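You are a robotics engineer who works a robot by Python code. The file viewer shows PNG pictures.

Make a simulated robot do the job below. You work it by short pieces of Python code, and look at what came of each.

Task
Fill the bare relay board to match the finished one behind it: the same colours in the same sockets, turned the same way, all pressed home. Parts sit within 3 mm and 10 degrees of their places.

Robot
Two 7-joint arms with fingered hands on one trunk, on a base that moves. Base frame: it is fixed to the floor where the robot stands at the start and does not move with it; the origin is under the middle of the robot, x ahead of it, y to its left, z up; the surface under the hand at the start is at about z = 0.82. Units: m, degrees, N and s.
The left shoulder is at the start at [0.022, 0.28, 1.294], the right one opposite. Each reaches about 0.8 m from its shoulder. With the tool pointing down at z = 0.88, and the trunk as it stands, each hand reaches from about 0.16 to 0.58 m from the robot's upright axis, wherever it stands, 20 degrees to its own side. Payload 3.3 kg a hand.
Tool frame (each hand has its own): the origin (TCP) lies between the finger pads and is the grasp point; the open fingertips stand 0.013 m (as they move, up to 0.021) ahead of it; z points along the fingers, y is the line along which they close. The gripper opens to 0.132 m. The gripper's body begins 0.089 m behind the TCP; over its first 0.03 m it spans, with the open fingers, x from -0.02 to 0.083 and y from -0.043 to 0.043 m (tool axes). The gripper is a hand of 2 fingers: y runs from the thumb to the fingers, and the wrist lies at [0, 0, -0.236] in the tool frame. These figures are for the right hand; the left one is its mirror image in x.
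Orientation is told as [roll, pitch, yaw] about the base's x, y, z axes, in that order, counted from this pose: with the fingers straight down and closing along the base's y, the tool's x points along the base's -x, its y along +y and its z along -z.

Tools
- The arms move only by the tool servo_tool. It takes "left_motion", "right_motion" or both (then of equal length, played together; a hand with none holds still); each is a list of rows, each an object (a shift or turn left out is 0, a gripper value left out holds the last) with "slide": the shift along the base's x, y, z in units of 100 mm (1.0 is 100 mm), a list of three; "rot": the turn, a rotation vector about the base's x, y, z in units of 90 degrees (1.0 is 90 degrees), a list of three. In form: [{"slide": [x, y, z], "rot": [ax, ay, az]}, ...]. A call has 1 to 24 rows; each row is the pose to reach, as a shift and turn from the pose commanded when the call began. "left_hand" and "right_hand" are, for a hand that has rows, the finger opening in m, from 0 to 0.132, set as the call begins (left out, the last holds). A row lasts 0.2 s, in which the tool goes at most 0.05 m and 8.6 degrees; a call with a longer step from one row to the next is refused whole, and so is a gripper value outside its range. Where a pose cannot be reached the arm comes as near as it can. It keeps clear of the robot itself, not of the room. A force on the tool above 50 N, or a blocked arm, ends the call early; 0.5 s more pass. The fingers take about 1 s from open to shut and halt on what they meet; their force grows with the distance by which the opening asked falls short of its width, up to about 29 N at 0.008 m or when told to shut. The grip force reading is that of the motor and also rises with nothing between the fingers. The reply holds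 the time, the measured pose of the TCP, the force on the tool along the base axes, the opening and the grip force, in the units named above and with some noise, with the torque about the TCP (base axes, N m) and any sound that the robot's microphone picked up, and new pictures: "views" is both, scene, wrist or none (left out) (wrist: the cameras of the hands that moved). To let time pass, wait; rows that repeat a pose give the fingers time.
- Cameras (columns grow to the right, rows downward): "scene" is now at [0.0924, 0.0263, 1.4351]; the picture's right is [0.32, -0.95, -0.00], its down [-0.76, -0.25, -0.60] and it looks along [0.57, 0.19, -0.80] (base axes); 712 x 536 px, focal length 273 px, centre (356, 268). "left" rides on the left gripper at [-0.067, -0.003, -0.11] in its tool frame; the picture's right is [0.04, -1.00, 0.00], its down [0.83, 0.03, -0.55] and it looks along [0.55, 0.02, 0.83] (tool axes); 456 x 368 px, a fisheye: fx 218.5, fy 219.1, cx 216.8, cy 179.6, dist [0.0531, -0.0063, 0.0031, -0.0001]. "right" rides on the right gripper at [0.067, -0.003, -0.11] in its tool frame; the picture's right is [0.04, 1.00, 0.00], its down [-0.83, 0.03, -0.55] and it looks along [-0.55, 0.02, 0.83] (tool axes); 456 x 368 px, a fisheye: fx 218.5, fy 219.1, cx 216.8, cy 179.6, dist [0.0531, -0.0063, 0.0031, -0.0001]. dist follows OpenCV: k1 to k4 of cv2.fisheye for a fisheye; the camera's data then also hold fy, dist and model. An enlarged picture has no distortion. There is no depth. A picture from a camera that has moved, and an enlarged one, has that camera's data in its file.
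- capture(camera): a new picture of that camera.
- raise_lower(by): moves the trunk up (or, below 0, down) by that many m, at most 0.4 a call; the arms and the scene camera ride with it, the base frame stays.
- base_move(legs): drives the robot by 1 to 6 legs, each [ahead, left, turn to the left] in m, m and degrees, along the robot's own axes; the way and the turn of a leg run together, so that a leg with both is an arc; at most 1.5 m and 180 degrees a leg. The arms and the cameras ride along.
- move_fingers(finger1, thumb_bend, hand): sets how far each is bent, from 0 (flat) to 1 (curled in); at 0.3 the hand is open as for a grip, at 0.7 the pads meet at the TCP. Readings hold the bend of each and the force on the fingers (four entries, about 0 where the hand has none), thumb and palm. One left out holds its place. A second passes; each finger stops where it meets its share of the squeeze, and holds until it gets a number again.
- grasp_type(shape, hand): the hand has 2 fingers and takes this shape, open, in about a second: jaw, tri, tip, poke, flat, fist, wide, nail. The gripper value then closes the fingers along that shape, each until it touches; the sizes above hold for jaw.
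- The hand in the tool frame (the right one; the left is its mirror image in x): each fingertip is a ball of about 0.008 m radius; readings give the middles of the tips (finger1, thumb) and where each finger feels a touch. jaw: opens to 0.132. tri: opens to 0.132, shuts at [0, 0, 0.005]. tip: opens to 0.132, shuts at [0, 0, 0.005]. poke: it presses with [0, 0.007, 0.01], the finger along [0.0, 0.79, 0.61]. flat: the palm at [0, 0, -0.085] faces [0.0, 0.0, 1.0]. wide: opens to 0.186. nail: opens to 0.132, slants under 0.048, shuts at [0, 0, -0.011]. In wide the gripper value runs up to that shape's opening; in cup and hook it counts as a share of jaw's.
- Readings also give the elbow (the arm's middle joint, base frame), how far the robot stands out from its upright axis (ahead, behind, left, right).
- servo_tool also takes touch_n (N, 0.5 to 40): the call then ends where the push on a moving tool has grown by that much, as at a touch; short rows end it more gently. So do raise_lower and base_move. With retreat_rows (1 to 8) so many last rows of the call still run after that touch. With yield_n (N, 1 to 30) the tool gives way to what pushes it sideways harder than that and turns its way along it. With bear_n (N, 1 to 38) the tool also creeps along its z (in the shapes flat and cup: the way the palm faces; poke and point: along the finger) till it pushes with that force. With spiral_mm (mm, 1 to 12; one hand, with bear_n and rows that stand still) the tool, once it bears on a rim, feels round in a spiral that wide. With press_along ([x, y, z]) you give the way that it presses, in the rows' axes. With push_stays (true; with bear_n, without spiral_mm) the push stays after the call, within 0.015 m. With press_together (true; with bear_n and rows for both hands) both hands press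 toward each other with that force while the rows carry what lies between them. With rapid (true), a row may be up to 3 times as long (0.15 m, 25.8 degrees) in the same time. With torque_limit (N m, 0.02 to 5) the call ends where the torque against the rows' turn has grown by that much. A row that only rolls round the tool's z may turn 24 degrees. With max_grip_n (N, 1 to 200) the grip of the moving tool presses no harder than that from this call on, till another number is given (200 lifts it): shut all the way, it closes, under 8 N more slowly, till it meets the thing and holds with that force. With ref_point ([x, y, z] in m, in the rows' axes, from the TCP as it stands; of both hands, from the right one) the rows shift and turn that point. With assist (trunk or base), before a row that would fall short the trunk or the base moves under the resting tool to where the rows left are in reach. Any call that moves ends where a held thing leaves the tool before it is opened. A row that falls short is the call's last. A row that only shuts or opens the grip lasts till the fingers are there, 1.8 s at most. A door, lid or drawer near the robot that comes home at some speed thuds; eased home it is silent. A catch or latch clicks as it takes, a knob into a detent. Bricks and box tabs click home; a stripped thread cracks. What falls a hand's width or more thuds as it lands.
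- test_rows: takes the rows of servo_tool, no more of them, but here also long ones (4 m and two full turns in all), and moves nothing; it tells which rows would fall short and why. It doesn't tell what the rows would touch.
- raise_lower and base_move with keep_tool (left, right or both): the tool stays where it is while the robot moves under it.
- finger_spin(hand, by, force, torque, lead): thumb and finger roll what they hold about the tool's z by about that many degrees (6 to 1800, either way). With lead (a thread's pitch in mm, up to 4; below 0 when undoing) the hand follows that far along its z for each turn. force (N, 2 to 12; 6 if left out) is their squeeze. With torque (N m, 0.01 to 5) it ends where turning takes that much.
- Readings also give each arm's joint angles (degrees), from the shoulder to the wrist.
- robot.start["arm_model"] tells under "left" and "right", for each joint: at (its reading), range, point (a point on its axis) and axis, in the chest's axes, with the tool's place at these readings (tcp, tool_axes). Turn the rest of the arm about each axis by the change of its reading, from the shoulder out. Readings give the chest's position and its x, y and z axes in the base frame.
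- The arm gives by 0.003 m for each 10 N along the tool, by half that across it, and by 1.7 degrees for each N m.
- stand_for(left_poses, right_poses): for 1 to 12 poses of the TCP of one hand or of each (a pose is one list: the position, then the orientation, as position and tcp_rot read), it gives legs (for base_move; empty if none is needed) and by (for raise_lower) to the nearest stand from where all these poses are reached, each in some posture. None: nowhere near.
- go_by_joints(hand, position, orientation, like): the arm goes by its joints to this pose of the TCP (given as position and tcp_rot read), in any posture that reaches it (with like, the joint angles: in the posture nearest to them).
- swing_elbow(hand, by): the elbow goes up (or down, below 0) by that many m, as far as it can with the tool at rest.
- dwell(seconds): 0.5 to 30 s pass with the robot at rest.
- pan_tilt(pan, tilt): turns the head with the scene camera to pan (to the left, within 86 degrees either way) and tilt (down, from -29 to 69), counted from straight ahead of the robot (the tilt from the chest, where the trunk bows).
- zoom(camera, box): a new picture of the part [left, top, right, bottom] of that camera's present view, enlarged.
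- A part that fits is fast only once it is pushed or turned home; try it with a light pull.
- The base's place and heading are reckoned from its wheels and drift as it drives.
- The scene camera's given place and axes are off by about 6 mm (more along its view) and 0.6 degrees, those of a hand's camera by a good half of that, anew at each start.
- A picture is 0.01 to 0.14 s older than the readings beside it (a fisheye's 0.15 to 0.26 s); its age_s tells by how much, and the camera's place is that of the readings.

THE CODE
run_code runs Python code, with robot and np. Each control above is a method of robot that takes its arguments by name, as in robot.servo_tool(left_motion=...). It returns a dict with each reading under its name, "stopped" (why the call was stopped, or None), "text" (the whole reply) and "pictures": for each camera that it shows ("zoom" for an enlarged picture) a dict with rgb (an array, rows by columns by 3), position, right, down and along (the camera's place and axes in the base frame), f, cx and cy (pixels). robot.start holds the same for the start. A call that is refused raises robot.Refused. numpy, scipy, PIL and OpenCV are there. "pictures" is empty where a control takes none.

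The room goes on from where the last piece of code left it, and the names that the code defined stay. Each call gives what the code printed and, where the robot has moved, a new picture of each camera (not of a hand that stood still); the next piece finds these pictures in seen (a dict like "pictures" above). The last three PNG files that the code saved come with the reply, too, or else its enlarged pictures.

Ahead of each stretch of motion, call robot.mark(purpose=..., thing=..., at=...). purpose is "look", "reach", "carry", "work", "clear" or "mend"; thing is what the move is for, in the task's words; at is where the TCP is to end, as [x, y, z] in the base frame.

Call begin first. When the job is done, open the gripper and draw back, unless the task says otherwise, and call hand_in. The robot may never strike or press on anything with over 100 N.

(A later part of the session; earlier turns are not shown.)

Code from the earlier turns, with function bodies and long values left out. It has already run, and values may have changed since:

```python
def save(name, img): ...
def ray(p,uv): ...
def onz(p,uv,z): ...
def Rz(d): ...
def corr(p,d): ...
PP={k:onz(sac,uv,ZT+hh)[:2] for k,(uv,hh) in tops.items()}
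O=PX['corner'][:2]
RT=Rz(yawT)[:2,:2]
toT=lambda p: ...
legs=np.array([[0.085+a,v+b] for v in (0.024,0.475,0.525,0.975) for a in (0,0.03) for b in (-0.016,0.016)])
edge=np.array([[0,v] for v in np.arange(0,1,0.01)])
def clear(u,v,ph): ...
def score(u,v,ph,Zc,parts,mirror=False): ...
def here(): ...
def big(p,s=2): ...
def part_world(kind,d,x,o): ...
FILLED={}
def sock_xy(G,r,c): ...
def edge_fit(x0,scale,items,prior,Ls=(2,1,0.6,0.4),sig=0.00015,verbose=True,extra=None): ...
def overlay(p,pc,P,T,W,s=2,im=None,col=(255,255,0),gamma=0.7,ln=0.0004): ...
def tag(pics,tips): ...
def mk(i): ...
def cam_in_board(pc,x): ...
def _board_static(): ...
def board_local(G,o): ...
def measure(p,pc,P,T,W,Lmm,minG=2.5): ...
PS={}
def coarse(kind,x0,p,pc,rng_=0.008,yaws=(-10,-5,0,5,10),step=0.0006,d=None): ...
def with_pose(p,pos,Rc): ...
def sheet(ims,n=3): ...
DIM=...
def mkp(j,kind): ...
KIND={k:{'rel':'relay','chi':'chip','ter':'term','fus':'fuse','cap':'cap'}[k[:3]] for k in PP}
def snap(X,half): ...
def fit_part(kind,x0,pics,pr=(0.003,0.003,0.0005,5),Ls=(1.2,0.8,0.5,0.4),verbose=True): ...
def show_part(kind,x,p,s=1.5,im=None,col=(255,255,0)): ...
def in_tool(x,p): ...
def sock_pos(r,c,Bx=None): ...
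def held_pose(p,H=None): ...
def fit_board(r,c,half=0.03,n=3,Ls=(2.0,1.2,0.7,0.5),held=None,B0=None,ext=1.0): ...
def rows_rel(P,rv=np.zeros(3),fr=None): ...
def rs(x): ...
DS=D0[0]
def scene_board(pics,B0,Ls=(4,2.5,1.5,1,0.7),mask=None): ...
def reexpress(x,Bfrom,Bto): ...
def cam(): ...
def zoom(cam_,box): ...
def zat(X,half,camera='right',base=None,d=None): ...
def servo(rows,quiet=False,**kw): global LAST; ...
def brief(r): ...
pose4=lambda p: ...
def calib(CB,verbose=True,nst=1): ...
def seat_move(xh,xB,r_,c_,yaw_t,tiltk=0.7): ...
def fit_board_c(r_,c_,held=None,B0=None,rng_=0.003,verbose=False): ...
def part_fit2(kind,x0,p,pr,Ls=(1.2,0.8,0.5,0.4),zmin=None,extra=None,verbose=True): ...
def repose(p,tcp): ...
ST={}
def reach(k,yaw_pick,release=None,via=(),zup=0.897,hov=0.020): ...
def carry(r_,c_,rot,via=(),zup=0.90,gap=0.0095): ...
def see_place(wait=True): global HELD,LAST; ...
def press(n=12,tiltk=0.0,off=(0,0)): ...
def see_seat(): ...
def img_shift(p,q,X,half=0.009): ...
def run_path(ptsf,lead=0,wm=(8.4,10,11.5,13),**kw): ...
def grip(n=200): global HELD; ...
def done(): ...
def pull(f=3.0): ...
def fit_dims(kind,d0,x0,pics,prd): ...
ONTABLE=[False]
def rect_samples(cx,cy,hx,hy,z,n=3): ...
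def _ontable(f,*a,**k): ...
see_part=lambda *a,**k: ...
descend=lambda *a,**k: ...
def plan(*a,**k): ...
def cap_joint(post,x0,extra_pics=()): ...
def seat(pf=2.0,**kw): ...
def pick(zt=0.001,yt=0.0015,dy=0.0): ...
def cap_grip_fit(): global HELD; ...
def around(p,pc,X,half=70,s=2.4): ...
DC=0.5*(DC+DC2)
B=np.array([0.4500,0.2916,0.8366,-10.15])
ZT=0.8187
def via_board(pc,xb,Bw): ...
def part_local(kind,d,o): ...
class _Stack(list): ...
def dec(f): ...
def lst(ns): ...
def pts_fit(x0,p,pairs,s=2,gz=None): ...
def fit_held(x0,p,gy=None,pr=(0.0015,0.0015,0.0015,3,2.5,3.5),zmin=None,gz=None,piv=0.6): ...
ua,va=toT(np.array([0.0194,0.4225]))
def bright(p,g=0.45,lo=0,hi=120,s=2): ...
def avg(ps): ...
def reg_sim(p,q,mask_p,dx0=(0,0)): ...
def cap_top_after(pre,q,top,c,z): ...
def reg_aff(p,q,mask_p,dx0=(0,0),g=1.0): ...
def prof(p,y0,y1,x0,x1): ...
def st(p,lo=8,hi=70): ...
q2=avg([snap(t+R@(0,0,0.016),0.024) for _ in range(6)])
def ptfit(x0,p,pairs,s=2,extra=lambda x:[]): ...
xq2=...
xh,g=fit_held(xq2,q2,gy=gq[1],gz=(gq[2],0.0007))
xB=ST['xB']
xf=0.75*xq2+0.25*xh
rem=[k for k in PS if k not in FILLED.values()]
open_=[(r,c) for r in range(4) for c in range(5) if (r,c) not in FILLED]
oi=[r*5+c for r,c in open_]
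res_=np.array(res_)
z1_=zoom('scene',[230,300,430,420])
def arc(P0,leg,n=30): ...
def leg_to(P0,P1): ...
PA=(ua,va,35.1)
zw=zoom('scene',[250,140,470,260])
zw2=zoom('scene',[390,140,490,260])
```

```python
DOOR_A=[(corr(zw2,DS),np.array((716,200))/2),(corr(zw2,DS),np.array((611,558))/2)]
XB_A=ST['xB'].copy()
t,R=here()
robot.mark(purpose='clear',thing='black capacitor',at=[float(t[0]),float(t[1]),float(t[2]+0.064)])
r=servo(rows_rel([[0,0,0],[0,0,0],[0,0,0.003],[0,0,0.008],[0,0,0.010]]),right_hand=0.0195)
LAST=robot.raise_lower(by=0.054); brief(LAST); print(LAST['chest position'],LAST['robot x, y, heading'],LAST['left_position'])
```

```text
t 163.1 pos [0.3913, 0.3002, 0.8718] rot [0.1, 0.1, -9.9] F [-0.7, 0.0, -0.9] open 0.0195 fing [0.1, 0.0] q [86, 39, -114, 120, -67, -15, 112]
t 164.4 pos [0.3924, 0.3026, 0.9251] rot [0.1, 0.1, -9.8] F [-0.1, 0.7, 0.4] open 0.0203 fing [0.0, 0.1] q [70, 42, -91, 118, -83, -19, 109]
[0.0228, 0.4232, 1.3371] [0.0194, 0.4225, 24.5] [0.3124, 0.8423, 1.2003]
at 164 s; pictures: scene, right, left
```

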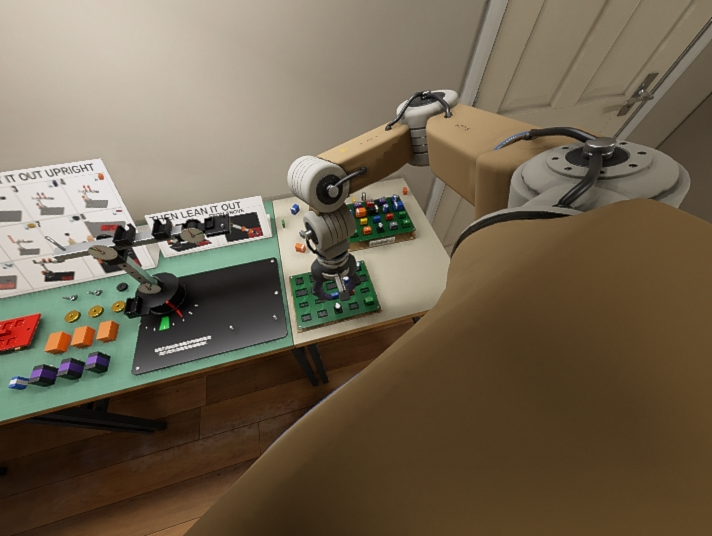

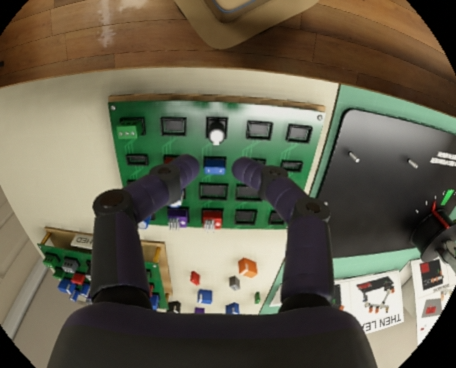

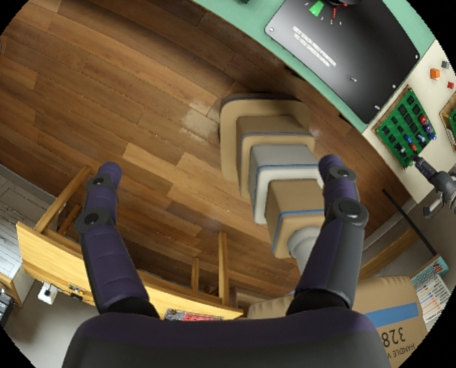

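```python
zl=zoom('left',[150,190,290,330]); zl2=zoom('left',[340,150,456,300])
save('a.png',big(zl,2)); save('b.png',big(zl2,2))
pl=seen['left']
for name,uv,z in [('leg1',(223,233),0),('leg2',(195,260),0),('leg3',(88,167),0),('edge',(243,310),0.8),('edge2',(18,222),0.8)]:
    try: X=onz(pl,np.array(uv,float),z); print(name,toT(X[:2]).round(3))
    except Exception as e: print(name,e)
```

```text
leg1 [-1.245  0.093]
leg2 [-1.738  0.101]
leg3 [-1.241  1.337]
edge [-1.015  0.131]
edge2 [-1.037  1.366]
at 164 s; pictures: a.png, b.png
```

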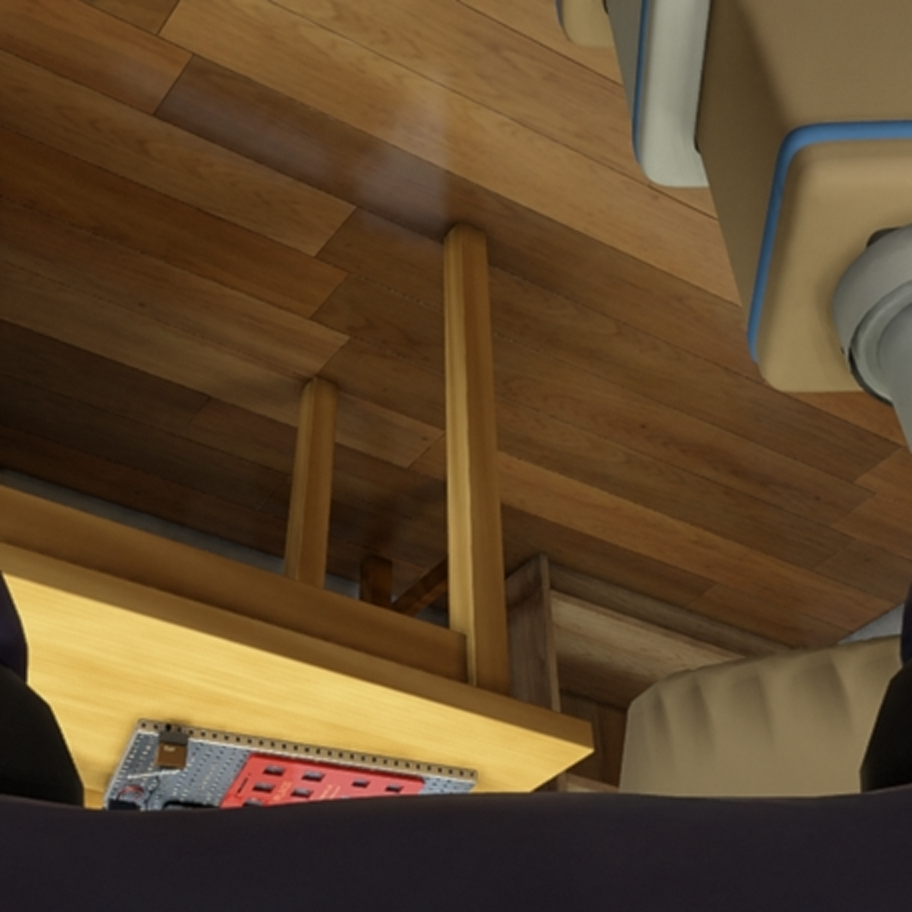

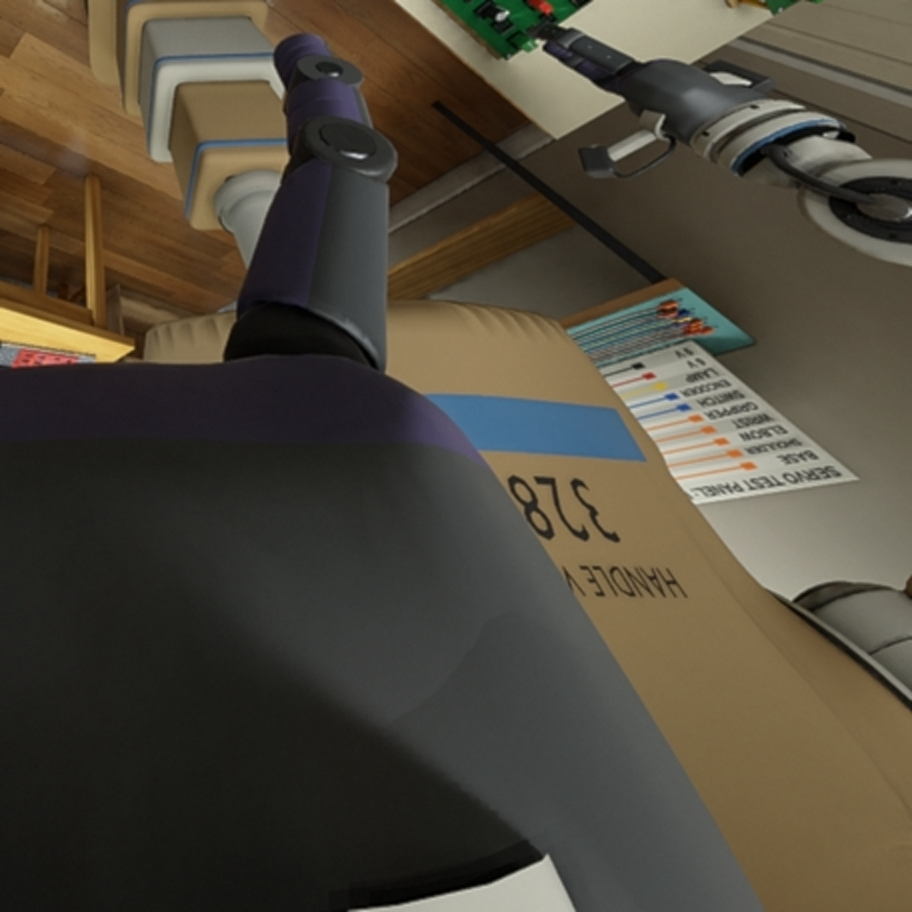

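```python
for name,uv,z in [('black foot',(435,103),0),('skirting a',(392,205),0),('skirting b',(530,122),0)]:
    X=onz(zl2,np.array(uv,float)/2,z); print(name,toT(X[:2]).round(3))
PB=(-0.18,0.21,70); lg=leg_to(PA,PB); A_=arc(PA,lg)
cs=np.array([[.284,.27],[.284,-.27],[-.284,-.27],[-.284,.27]])
for a in A_[[0,10,20,29]]: print((a[:2]+cs@Rz(a[2])[:2,:2].T).round(2).tolist())
el=np.array(LAST['right_elbow']); print(el, LAST['stands out'])
rel=Rz(-24.5)[:2,:2]@(el[:2]-[0.0194,0.4225]); print([ (a[:2]+Rz(a[2])[:2,:2]@rel).round(2).tolist() for a in A_[[0,10,20,29]]])
rel=Rz(-24.5)[:2,:2]@(np.array(LAST['right_position'][:2])-[0.0194,0.4225]); print([ (a[:2]+Rz(a[2])[:2,:2]@rel).round(2).tolist() for a in A_[[0,10,20,29]]])
```

```text
black foot [-0.085 -0.87 ]
skirting a [-0.577 -1.32 ]
skirting b [ 0.082 -1.32 ]
[[-0.26, 0.8], [0.05, 0.36], [-0.41, 0.03], [-0.72, 0.47]]
[[-0.3, 0.73], [0.09, 0.36], [-0.29, -0.06], [-0.69, 0.31]]
[[-0.33, 0.64], [0.14, 0.37], [-0.16, -0.12], [-0.62, 0.16]]
[[-0.34, 0.57], [0.17, 0.38], [-0.02, -0.15], [-0.53, 0.04]]
[0.4263 0.1059 1.2593] [0.536, 0.284, 0.437, 0.517]
[[0.12, 0.18], [0.2, 0.2], [0.27, 0.23], [0.33, 0.28]]
[[0.05, 0.37], [0.09, 0.37], [0.13, 0.38], [0.17, 0.39]]
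at 164 s; pictures: none, as the robot has not moved
```

```python
robot.mark(purpose='reach',thing='red fuse',at=[float(PS['fuseR1'][0]),float(PS['fuseR1'][1]),0.843])
LAST=robot.base_move(legs=[[round(float(v),4) for v in lg]]); brief(LAST)
rb=LAST['robot x, y, heading']; print(rb,toT(np.array(rb[:2])).round(3),rb[2]+10.6,LAST['chest position'],LAST['stopped'])
```

```text
t 166.5 pos [0.5064, 0.3199, 0.9266] rot [-0.1, 0.2, 26.2] F [-0.2, 0.0, -0.1] open 0.0203 fing [0.1, 0.0] q [70, 42, -91, 118, -83, -19, 109]
[0.1345, 0.1911, 60.8] [-0.182  0.209] 71.39999999999999 [0.1365, 0.1994, 1.3364] None
at 167 s; pictures: scene, right, left
```

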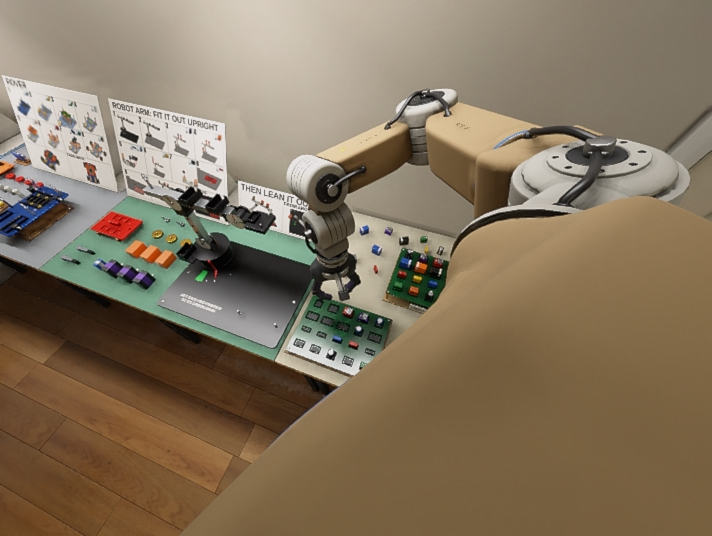

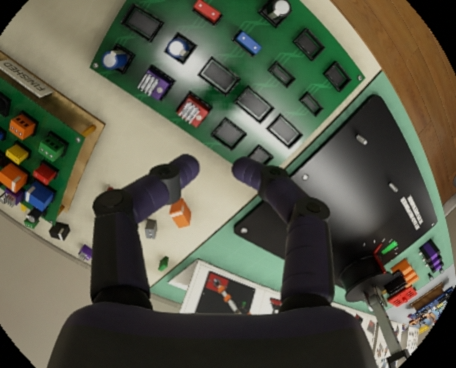

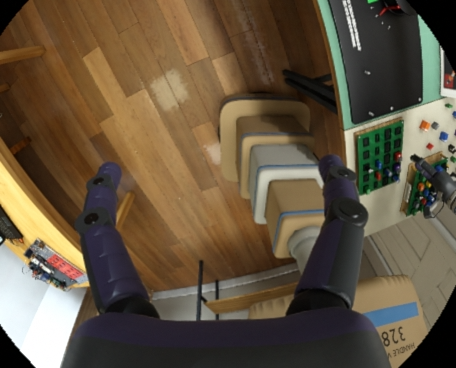

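```python
STAND=1
outs=[]
for dyaw in (-1.5,0,1.5):
    B0=B.copy(); B0[3]+=dyaw
    x,sd,pics,mf=fit_board_c(1,2,B0=B0,rng_=0.012); print(x.round(4),(sd[:3]*1000).round(2)); outs.append((x,pics,mf))
x,pics,mf=outs[1]
ims=[]
for p in pics[:9]:
    pc=corr(p,DC); ims.append(overlay(p,pc,*mf(x,pc['position'],True),s=1,col=(255,0,255)))
save('a.png',sheet(ims,3))
```

```text
edges 137 median |r| mm 0.074 inliers 0.91
[ 0.4458  0.3025  0.8372 -9.1035 -0.0648 -0.104 ] [0.06 0.09 0.16]
edges 138 median |r| mm 0.087 inliers 0.88
[ 0.4458  0.3025  0.8372 -9.0693 -0.0846 -0.0722] [0.06 0.1  0.16]
edges 147 median |r| mm 0.086 inliers 0.90
[ 0.4458  0.3025  0.8371 -9.0623 -0.0875 -0.0804] [0.05 0.09 0.15]
at 167 s; pictures: a.png
```

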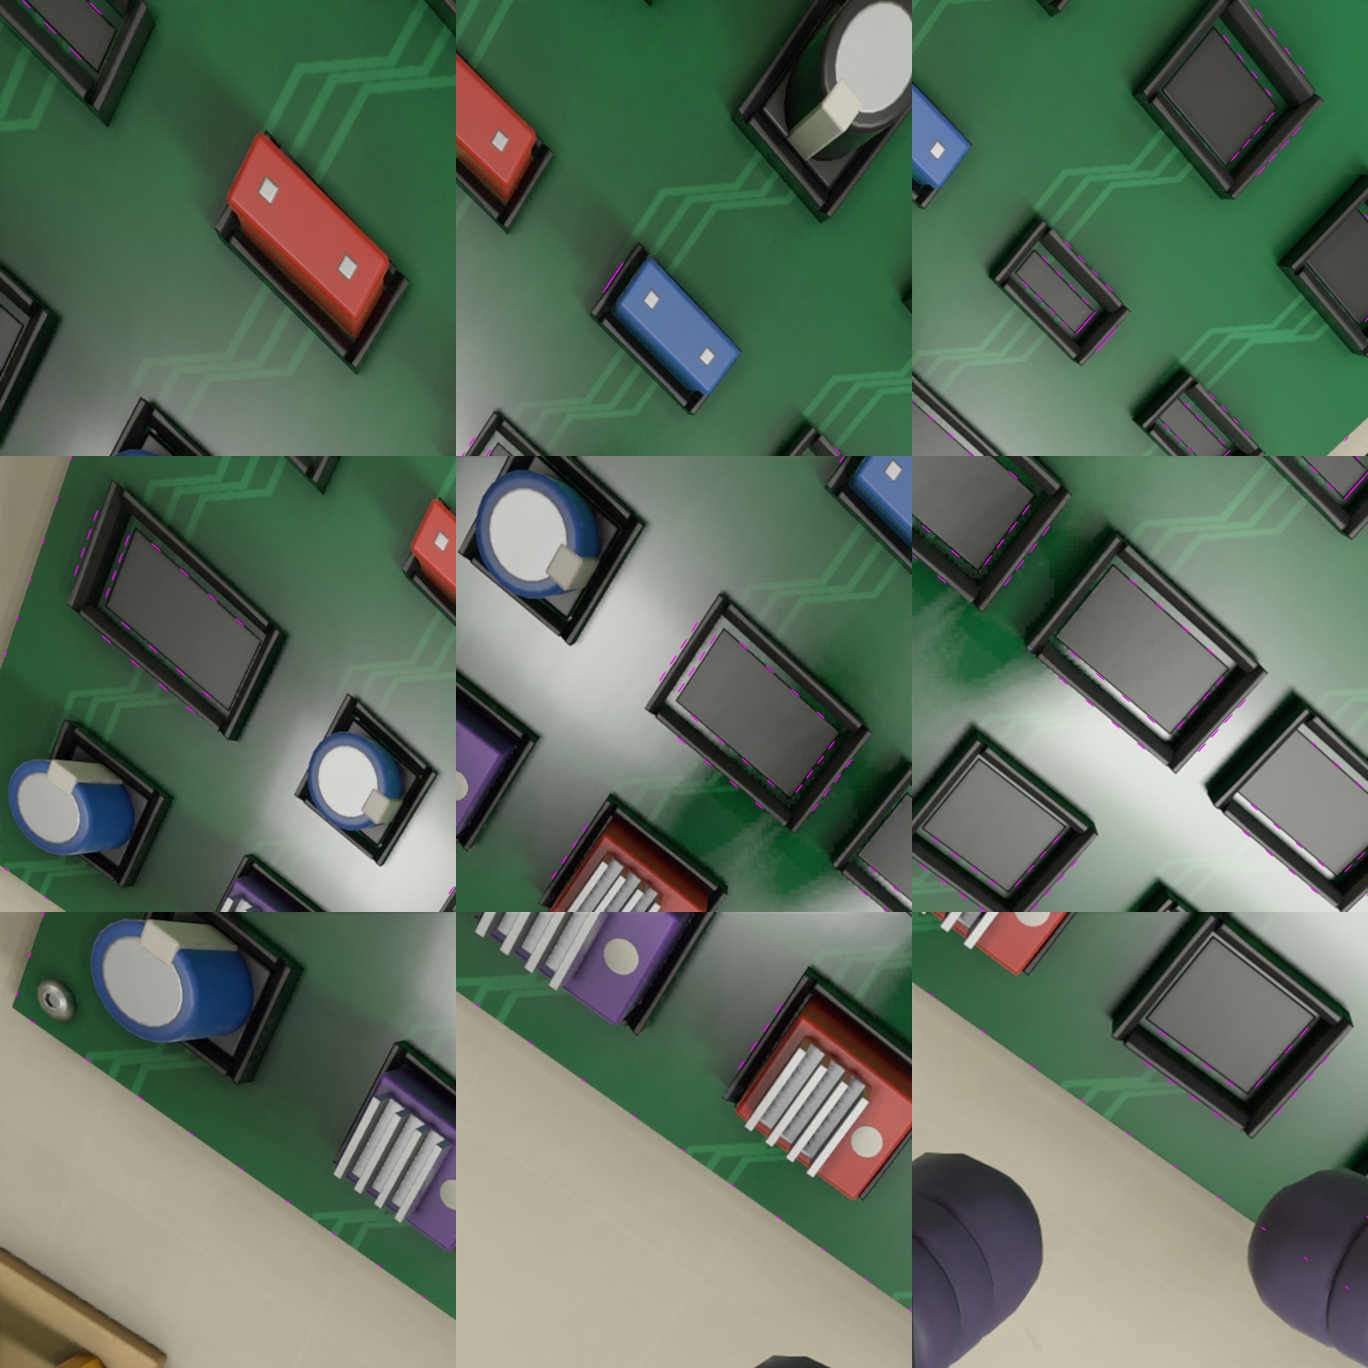

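```python
B_A=B.copy(); O_A=O.copy(); RT_A=RT.copy(); PS_A={k:v.copy() for k,v in PS.items()}
Bn=np.array([0.4458,0.3025,0.8368,-9.08]); dth=Bn[3]-B_A[3]; Rd=Rz(dth)
def A2B(X):
    X=np.array(X,float); n=len(X); X3=np.r_[X[:2],0]; Y=Rd@(X3-np.r_[B_A[:2],0])+np.r_[Bn[:2],0]; X[:2]=Y[:2]; return X
for k in PS:
    PS[k]=A2B(PS_A[k]); PS[k][3]+=dth; PP[k]=PS[k][:2].copy()
B=Bn.copy(); O=A2B(O_A); RT=Rd[:2,:2]@RT_A; TY=-10.6+dth
SK=np.array([sock_pos(r,c)[:2] for r in range(4) for c in range(5)])
rb=LAST['robot x, y, heading']; st=(*toT(np.array(rb[:2])),rb[2]-TY); print(np.round(st,3),clear(*st))
a,b=score(*st,1.336,rem); print(dict(zip(rem,(a*1000).round().astype(int).tolist())),dict(zip(open_,(b[oi]*1000).round().astype(int).tolist())))
zs=zoom('scene',[335,205,465,305]); pc=corr(zs,DS); im=None
for k in rem: im=overlay(zs,pc,*part_world(KIND[k],DIM[KIND[k]],PS[k],pc['position']),s=2,im=im,ln=0.001)
save('a.png',im)
zd=zoom('scene',[590,60,712,220]); save('b.png',big(zd,1.5))
zp=zoom('scene',[220,160,380,280]); save('c.png',big(zp,2))
```

```text
[-0.178  0.204 70.33 ] 0.03327738893325262
{'relB1': 14, 'chipP1': 35, 'relK': 83, 'termG1': 81, 'fuseY': 122, 'termO': 66, 'fuseG': 19, 'relB2': 95, 'termS': 96, 'fuseR1': 151, 'relO': 120, 'capK2': 127} {(0, 0): 148, (0, 1): 148, (1, 0): 149, (1, 1): 138, (1, 2): 98, (1, 4): 18, (2, 0): 150, (2, 1): 135, (2, 4): 12, (3, 0): 136, (3, 1): 140, (3, 3): 57}
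at 167 s; pictures: a.png, b.png, c.png
```

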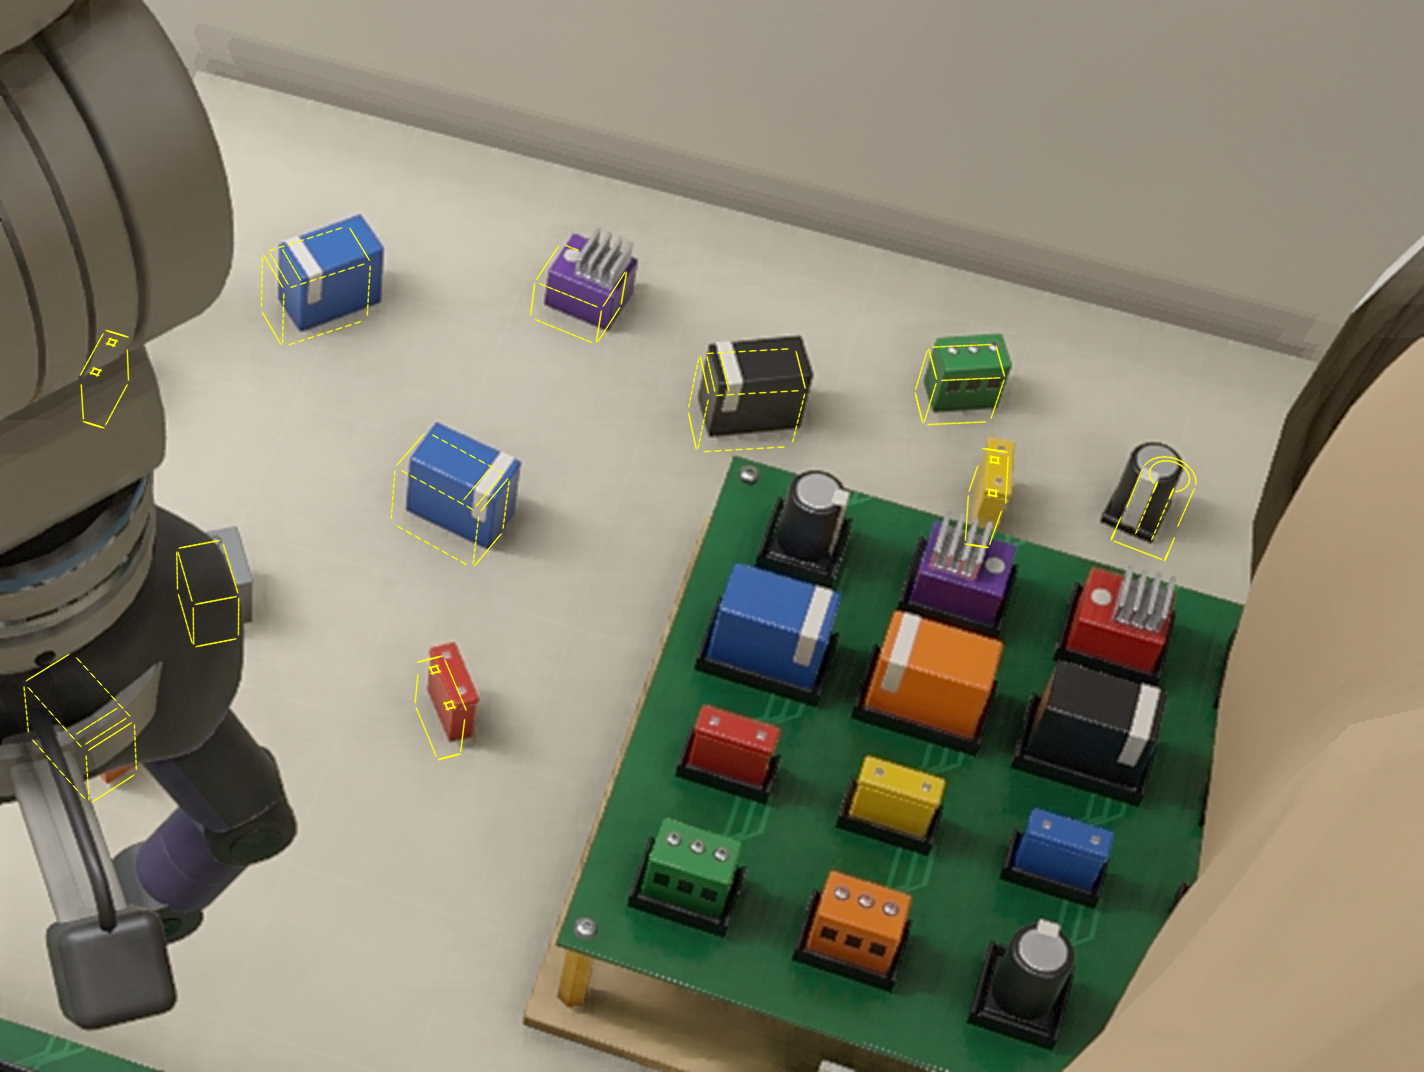

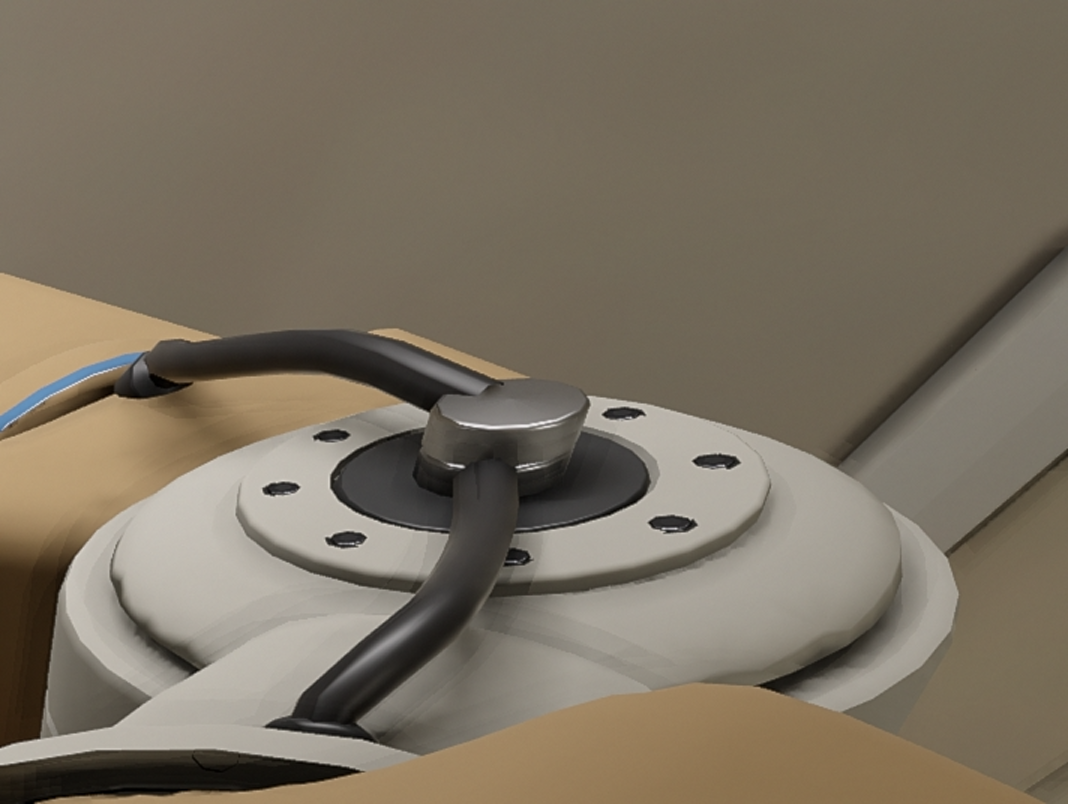

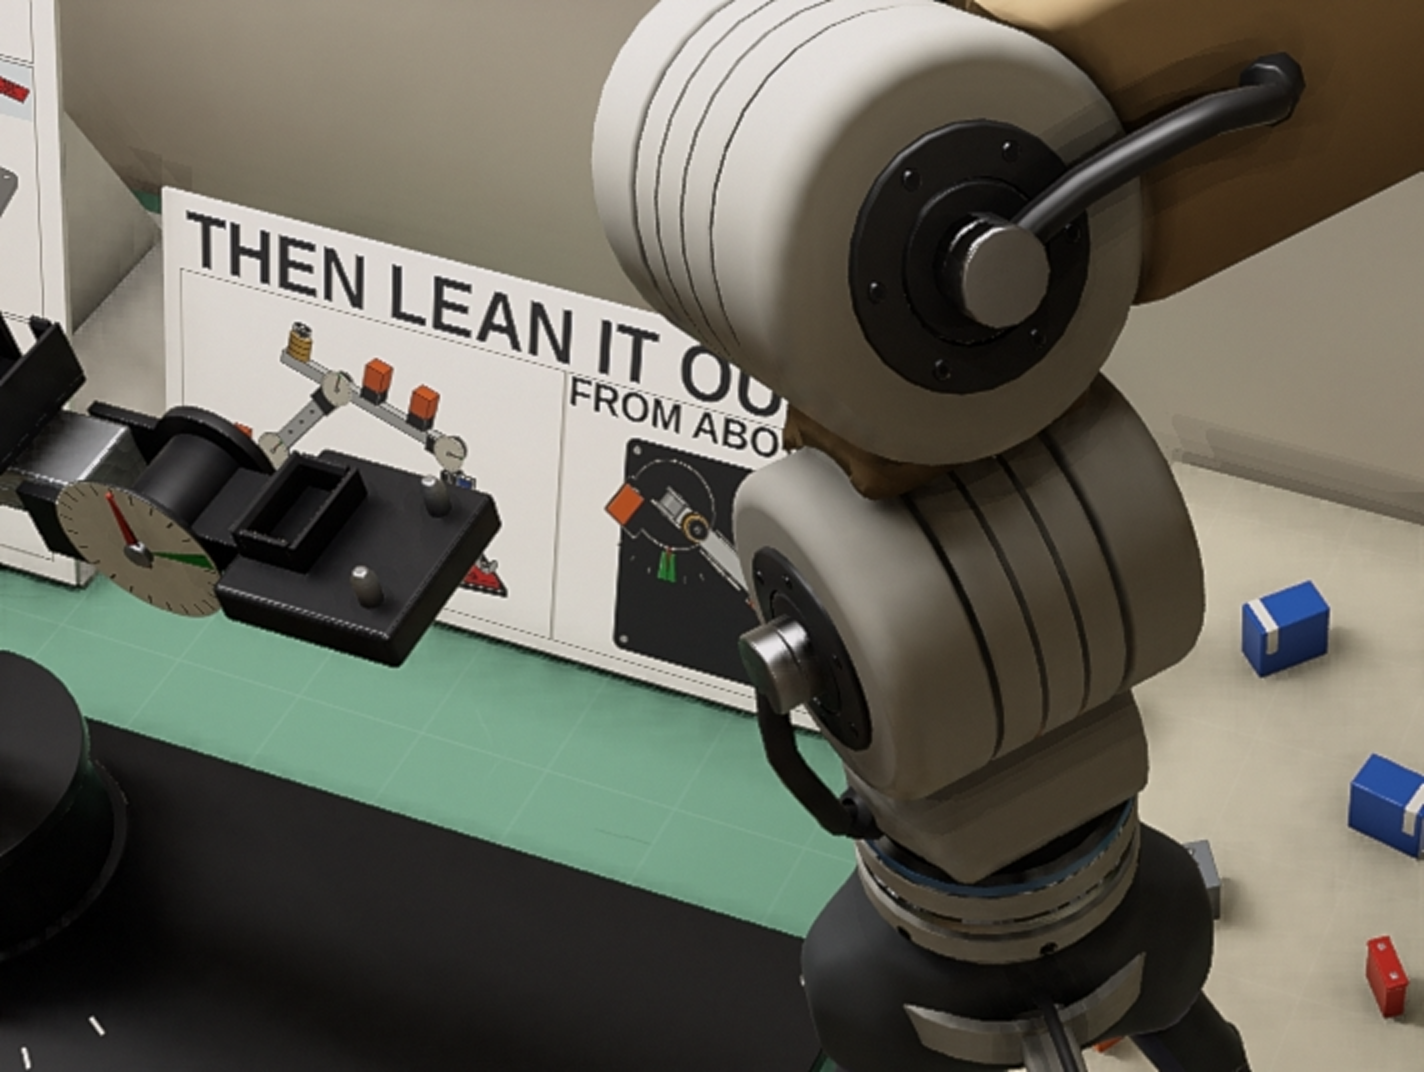

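```python
bs=robot.capture(camera='scene')['pictures']['scene']
picsS=[]
for u in (-0.045,0.045):
    for v in (-0.07,0,0.07):
        z=zat(B[:3]+Rz(B[3])@[u,v,0],0.055,camera='scene',base=bs)
        if z is not None: picsS.append(z)
xbs,sd,mfS_=scene_board(picsS,B,Ls=(7,5,3.5,2.5,1.5,1,0.7)); print(xbs.round(4),(sd[:3]*1000).round(2))
save('a.png',sheet([overlay(p,corr(p,DS),*mfS_(xbs,corr(p,DS)['position'],True),s=0.9,col=(255,0,255)) for p in picsS],3))
```

```text
edges 229 median |r| mm 0.164 inliers 0.70
[ 0.4563  0.3016  0.8283 -9.2972  0.2    -0.6869] [0.21 0.1  0.53]
at 167 s; pictures: a.png
```

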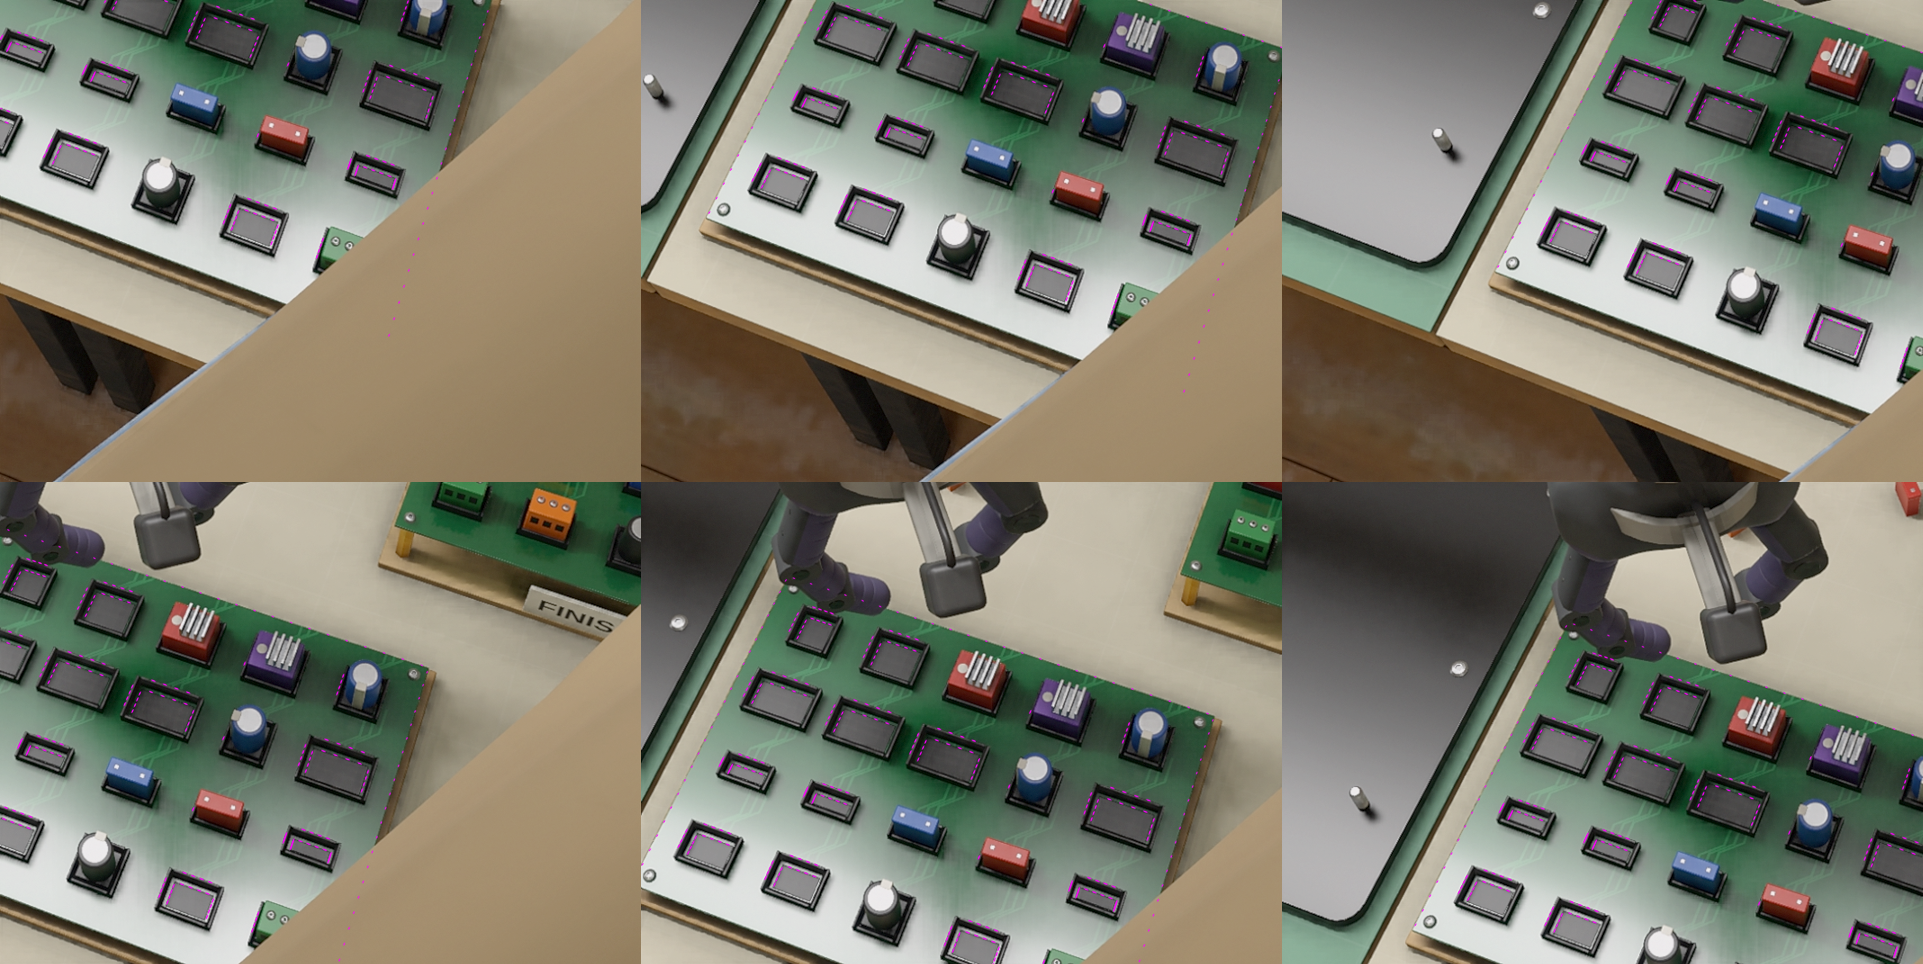

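```python
def SC(p): return via_board(corr(p,DS),xbs,B)
ims=[];PS2={}
for k in rem:
    if k in('termO','termS','relO','fuseG'): continue
    kind=KIND[k]; z=zat(PS[k][:3]+[0.006,0,0.01],0.035,camera='scene',base=bs); pc=SC(z); z['tips']=None
    ONTABLE[0]='plain'
    x0=coarse(kind,PS[k].copy(),z,pc,0.016 if k=='capK2' else 0.006,(-4,0,4),0.0007)
    ONTABLE[0]=False
    PS2[k]=x0; print(k,((x0-PS[k])[:2]*1000).round(1),round(x0[3]-PS[k][3],1),toT(x0[:2]).round(3))
    ims.append(overlay(z,pc,*part_world(kind,DIM[kind],x0,pc['position']),s=0.65,ln=0.0005))
save('a.png',sheet(ims,4))
pcs=SC(zs)
for nm,uv,z in [('fin far-left corner',(735,457),0.857),('fin front-left corner',(557,945),0.857),('wood front-left',(524,1018),ZT+0.006),('table back a',(300,98),ZT),('table back b',(1300,357),ZT)]:
    X=onz(pcs,np.array(uv,float)/2,z); print(nm,X.round(4),toT(X[:2]).round(3))
# door frame edge from both stands
pcd=SC(zd); dB=[ray(pcd,np.array(uv)/1.5) for uv in((1066,248),(840,467))]
oB=pcd['position']
for pcA,uv in DOOR_A:
    dA=ray(pcA,uv); oA=pcA['position']
    a0=(oA[:2]-O_A)@RT_A; da=dA[:2]@RT_A
    for d_ in dB:
        b0=toT(oB[:2]); db=d_[:2]@RT
        s=np.linalg.solve(np.c_[da,-db],b0-a0); print('door edge',(a0+da*s[0]).round(3),'z',round(oA[2]+dA[2]*s[0],2),round(oB[2]+d_[2]*s[1],2),'angles',np.degrees(np.arctan2(da[1],da[0])).round(1),np.degrees(np.arctan2(db[1],db[0])).round(1))
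```

```text
relB1 [-1.1 -1.1] 4.0 [0.458 0.423]
chipP1 [-1.1 -1.1] 4.0 [0.487 0.349]
relK [-0.4 -0.4] 0.0 [0.46  0.292]
termG1 [-1.1 -0.4] 0.0 [0.489 0.235]
fuseY [-1.1 -0.4] 0.0 [0.45  0.219]
relB2 [-1.1 -1.1] 4.0 [0.395 0.361]
fuseR1 [-1.1 -1.1] 0.0 [0.328 0.342]
capK2 [-0.6  4.3] 0.0 [0.462 0.178]
fin far-left corner [0.7309 0.1775 0.857 ] [0.412 0.289]
fin front-left corner [0.5696 0.2068 0.857 ] [0.248 0.292]
wood front-left [0.5652 0.2117 0.8247] [0.243 0.296]
table back a [0.8822 0.3251 0.8187] [0.537 0.46 ]
table back b [0.8322 0.0115 0.8187] [0.539 0.142]
door edge [ 0.557 -0.156] z 0.8 1.26 angles -34.6 -31.3
door edge [ 0.564 -0.161] z 0.79 1.17 angles -34.6 -31.3
door edge [ 0.56  -0.158] z 0.6 1.26 angles -34.6 -31.3
door edge [ 0.568 -0.163] z 0.59 1.17 angles -34.6 -31.3
at 167 s; pictures: a.png
```

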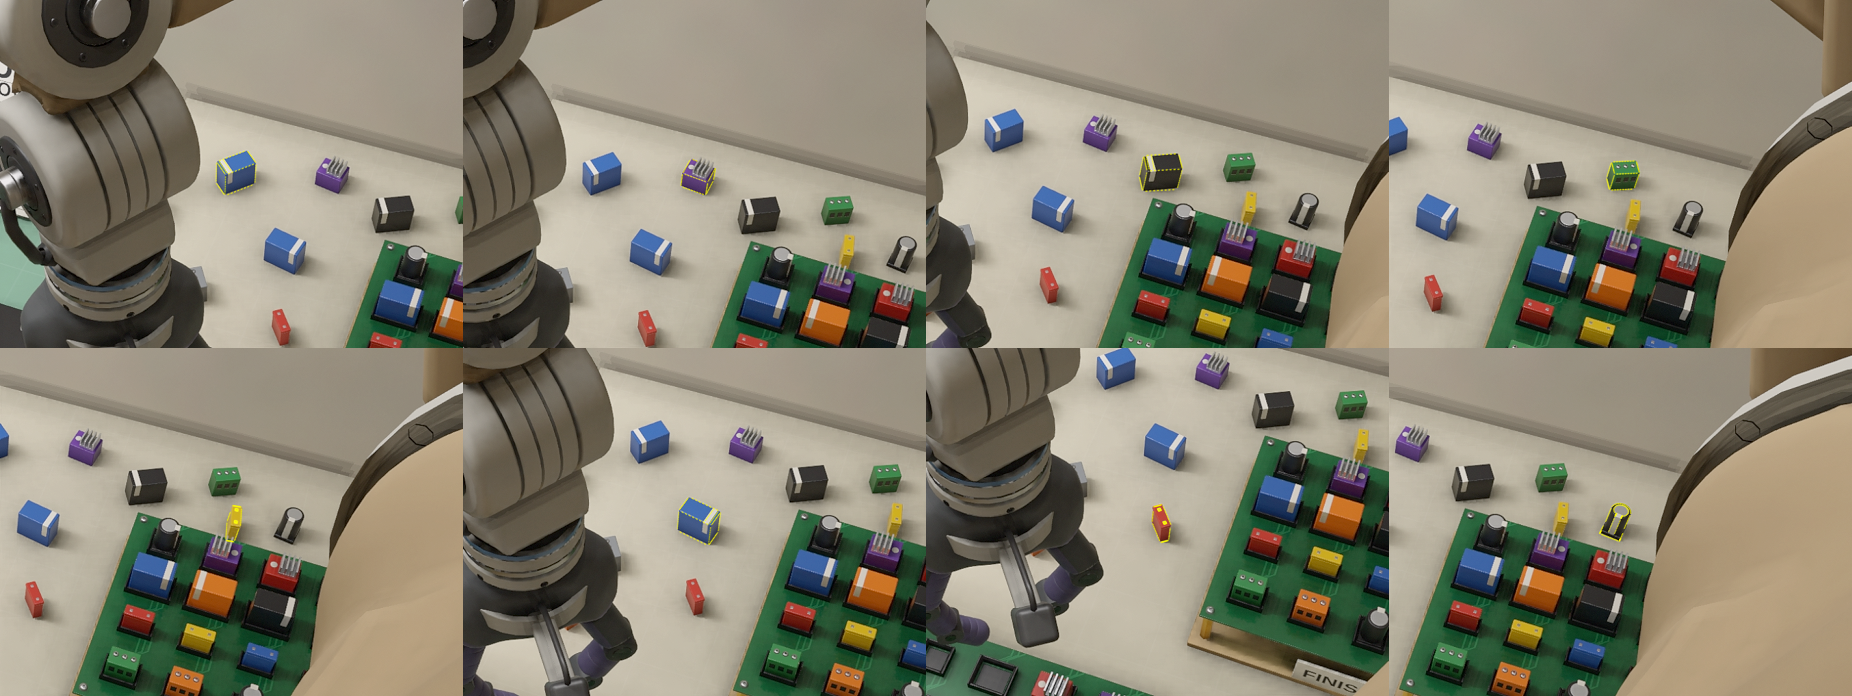

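```python
for k in PS2: PS[k][:2]=PS2[k][:2]
s0=robot.start['pictures']['scene']
save('a.png',big(s0,2))
zl=zoom('left',[330,170,456,300]); save('b.png',big(zl,2))
```

```text
at 167 s; pictures: a.png, b.png
```

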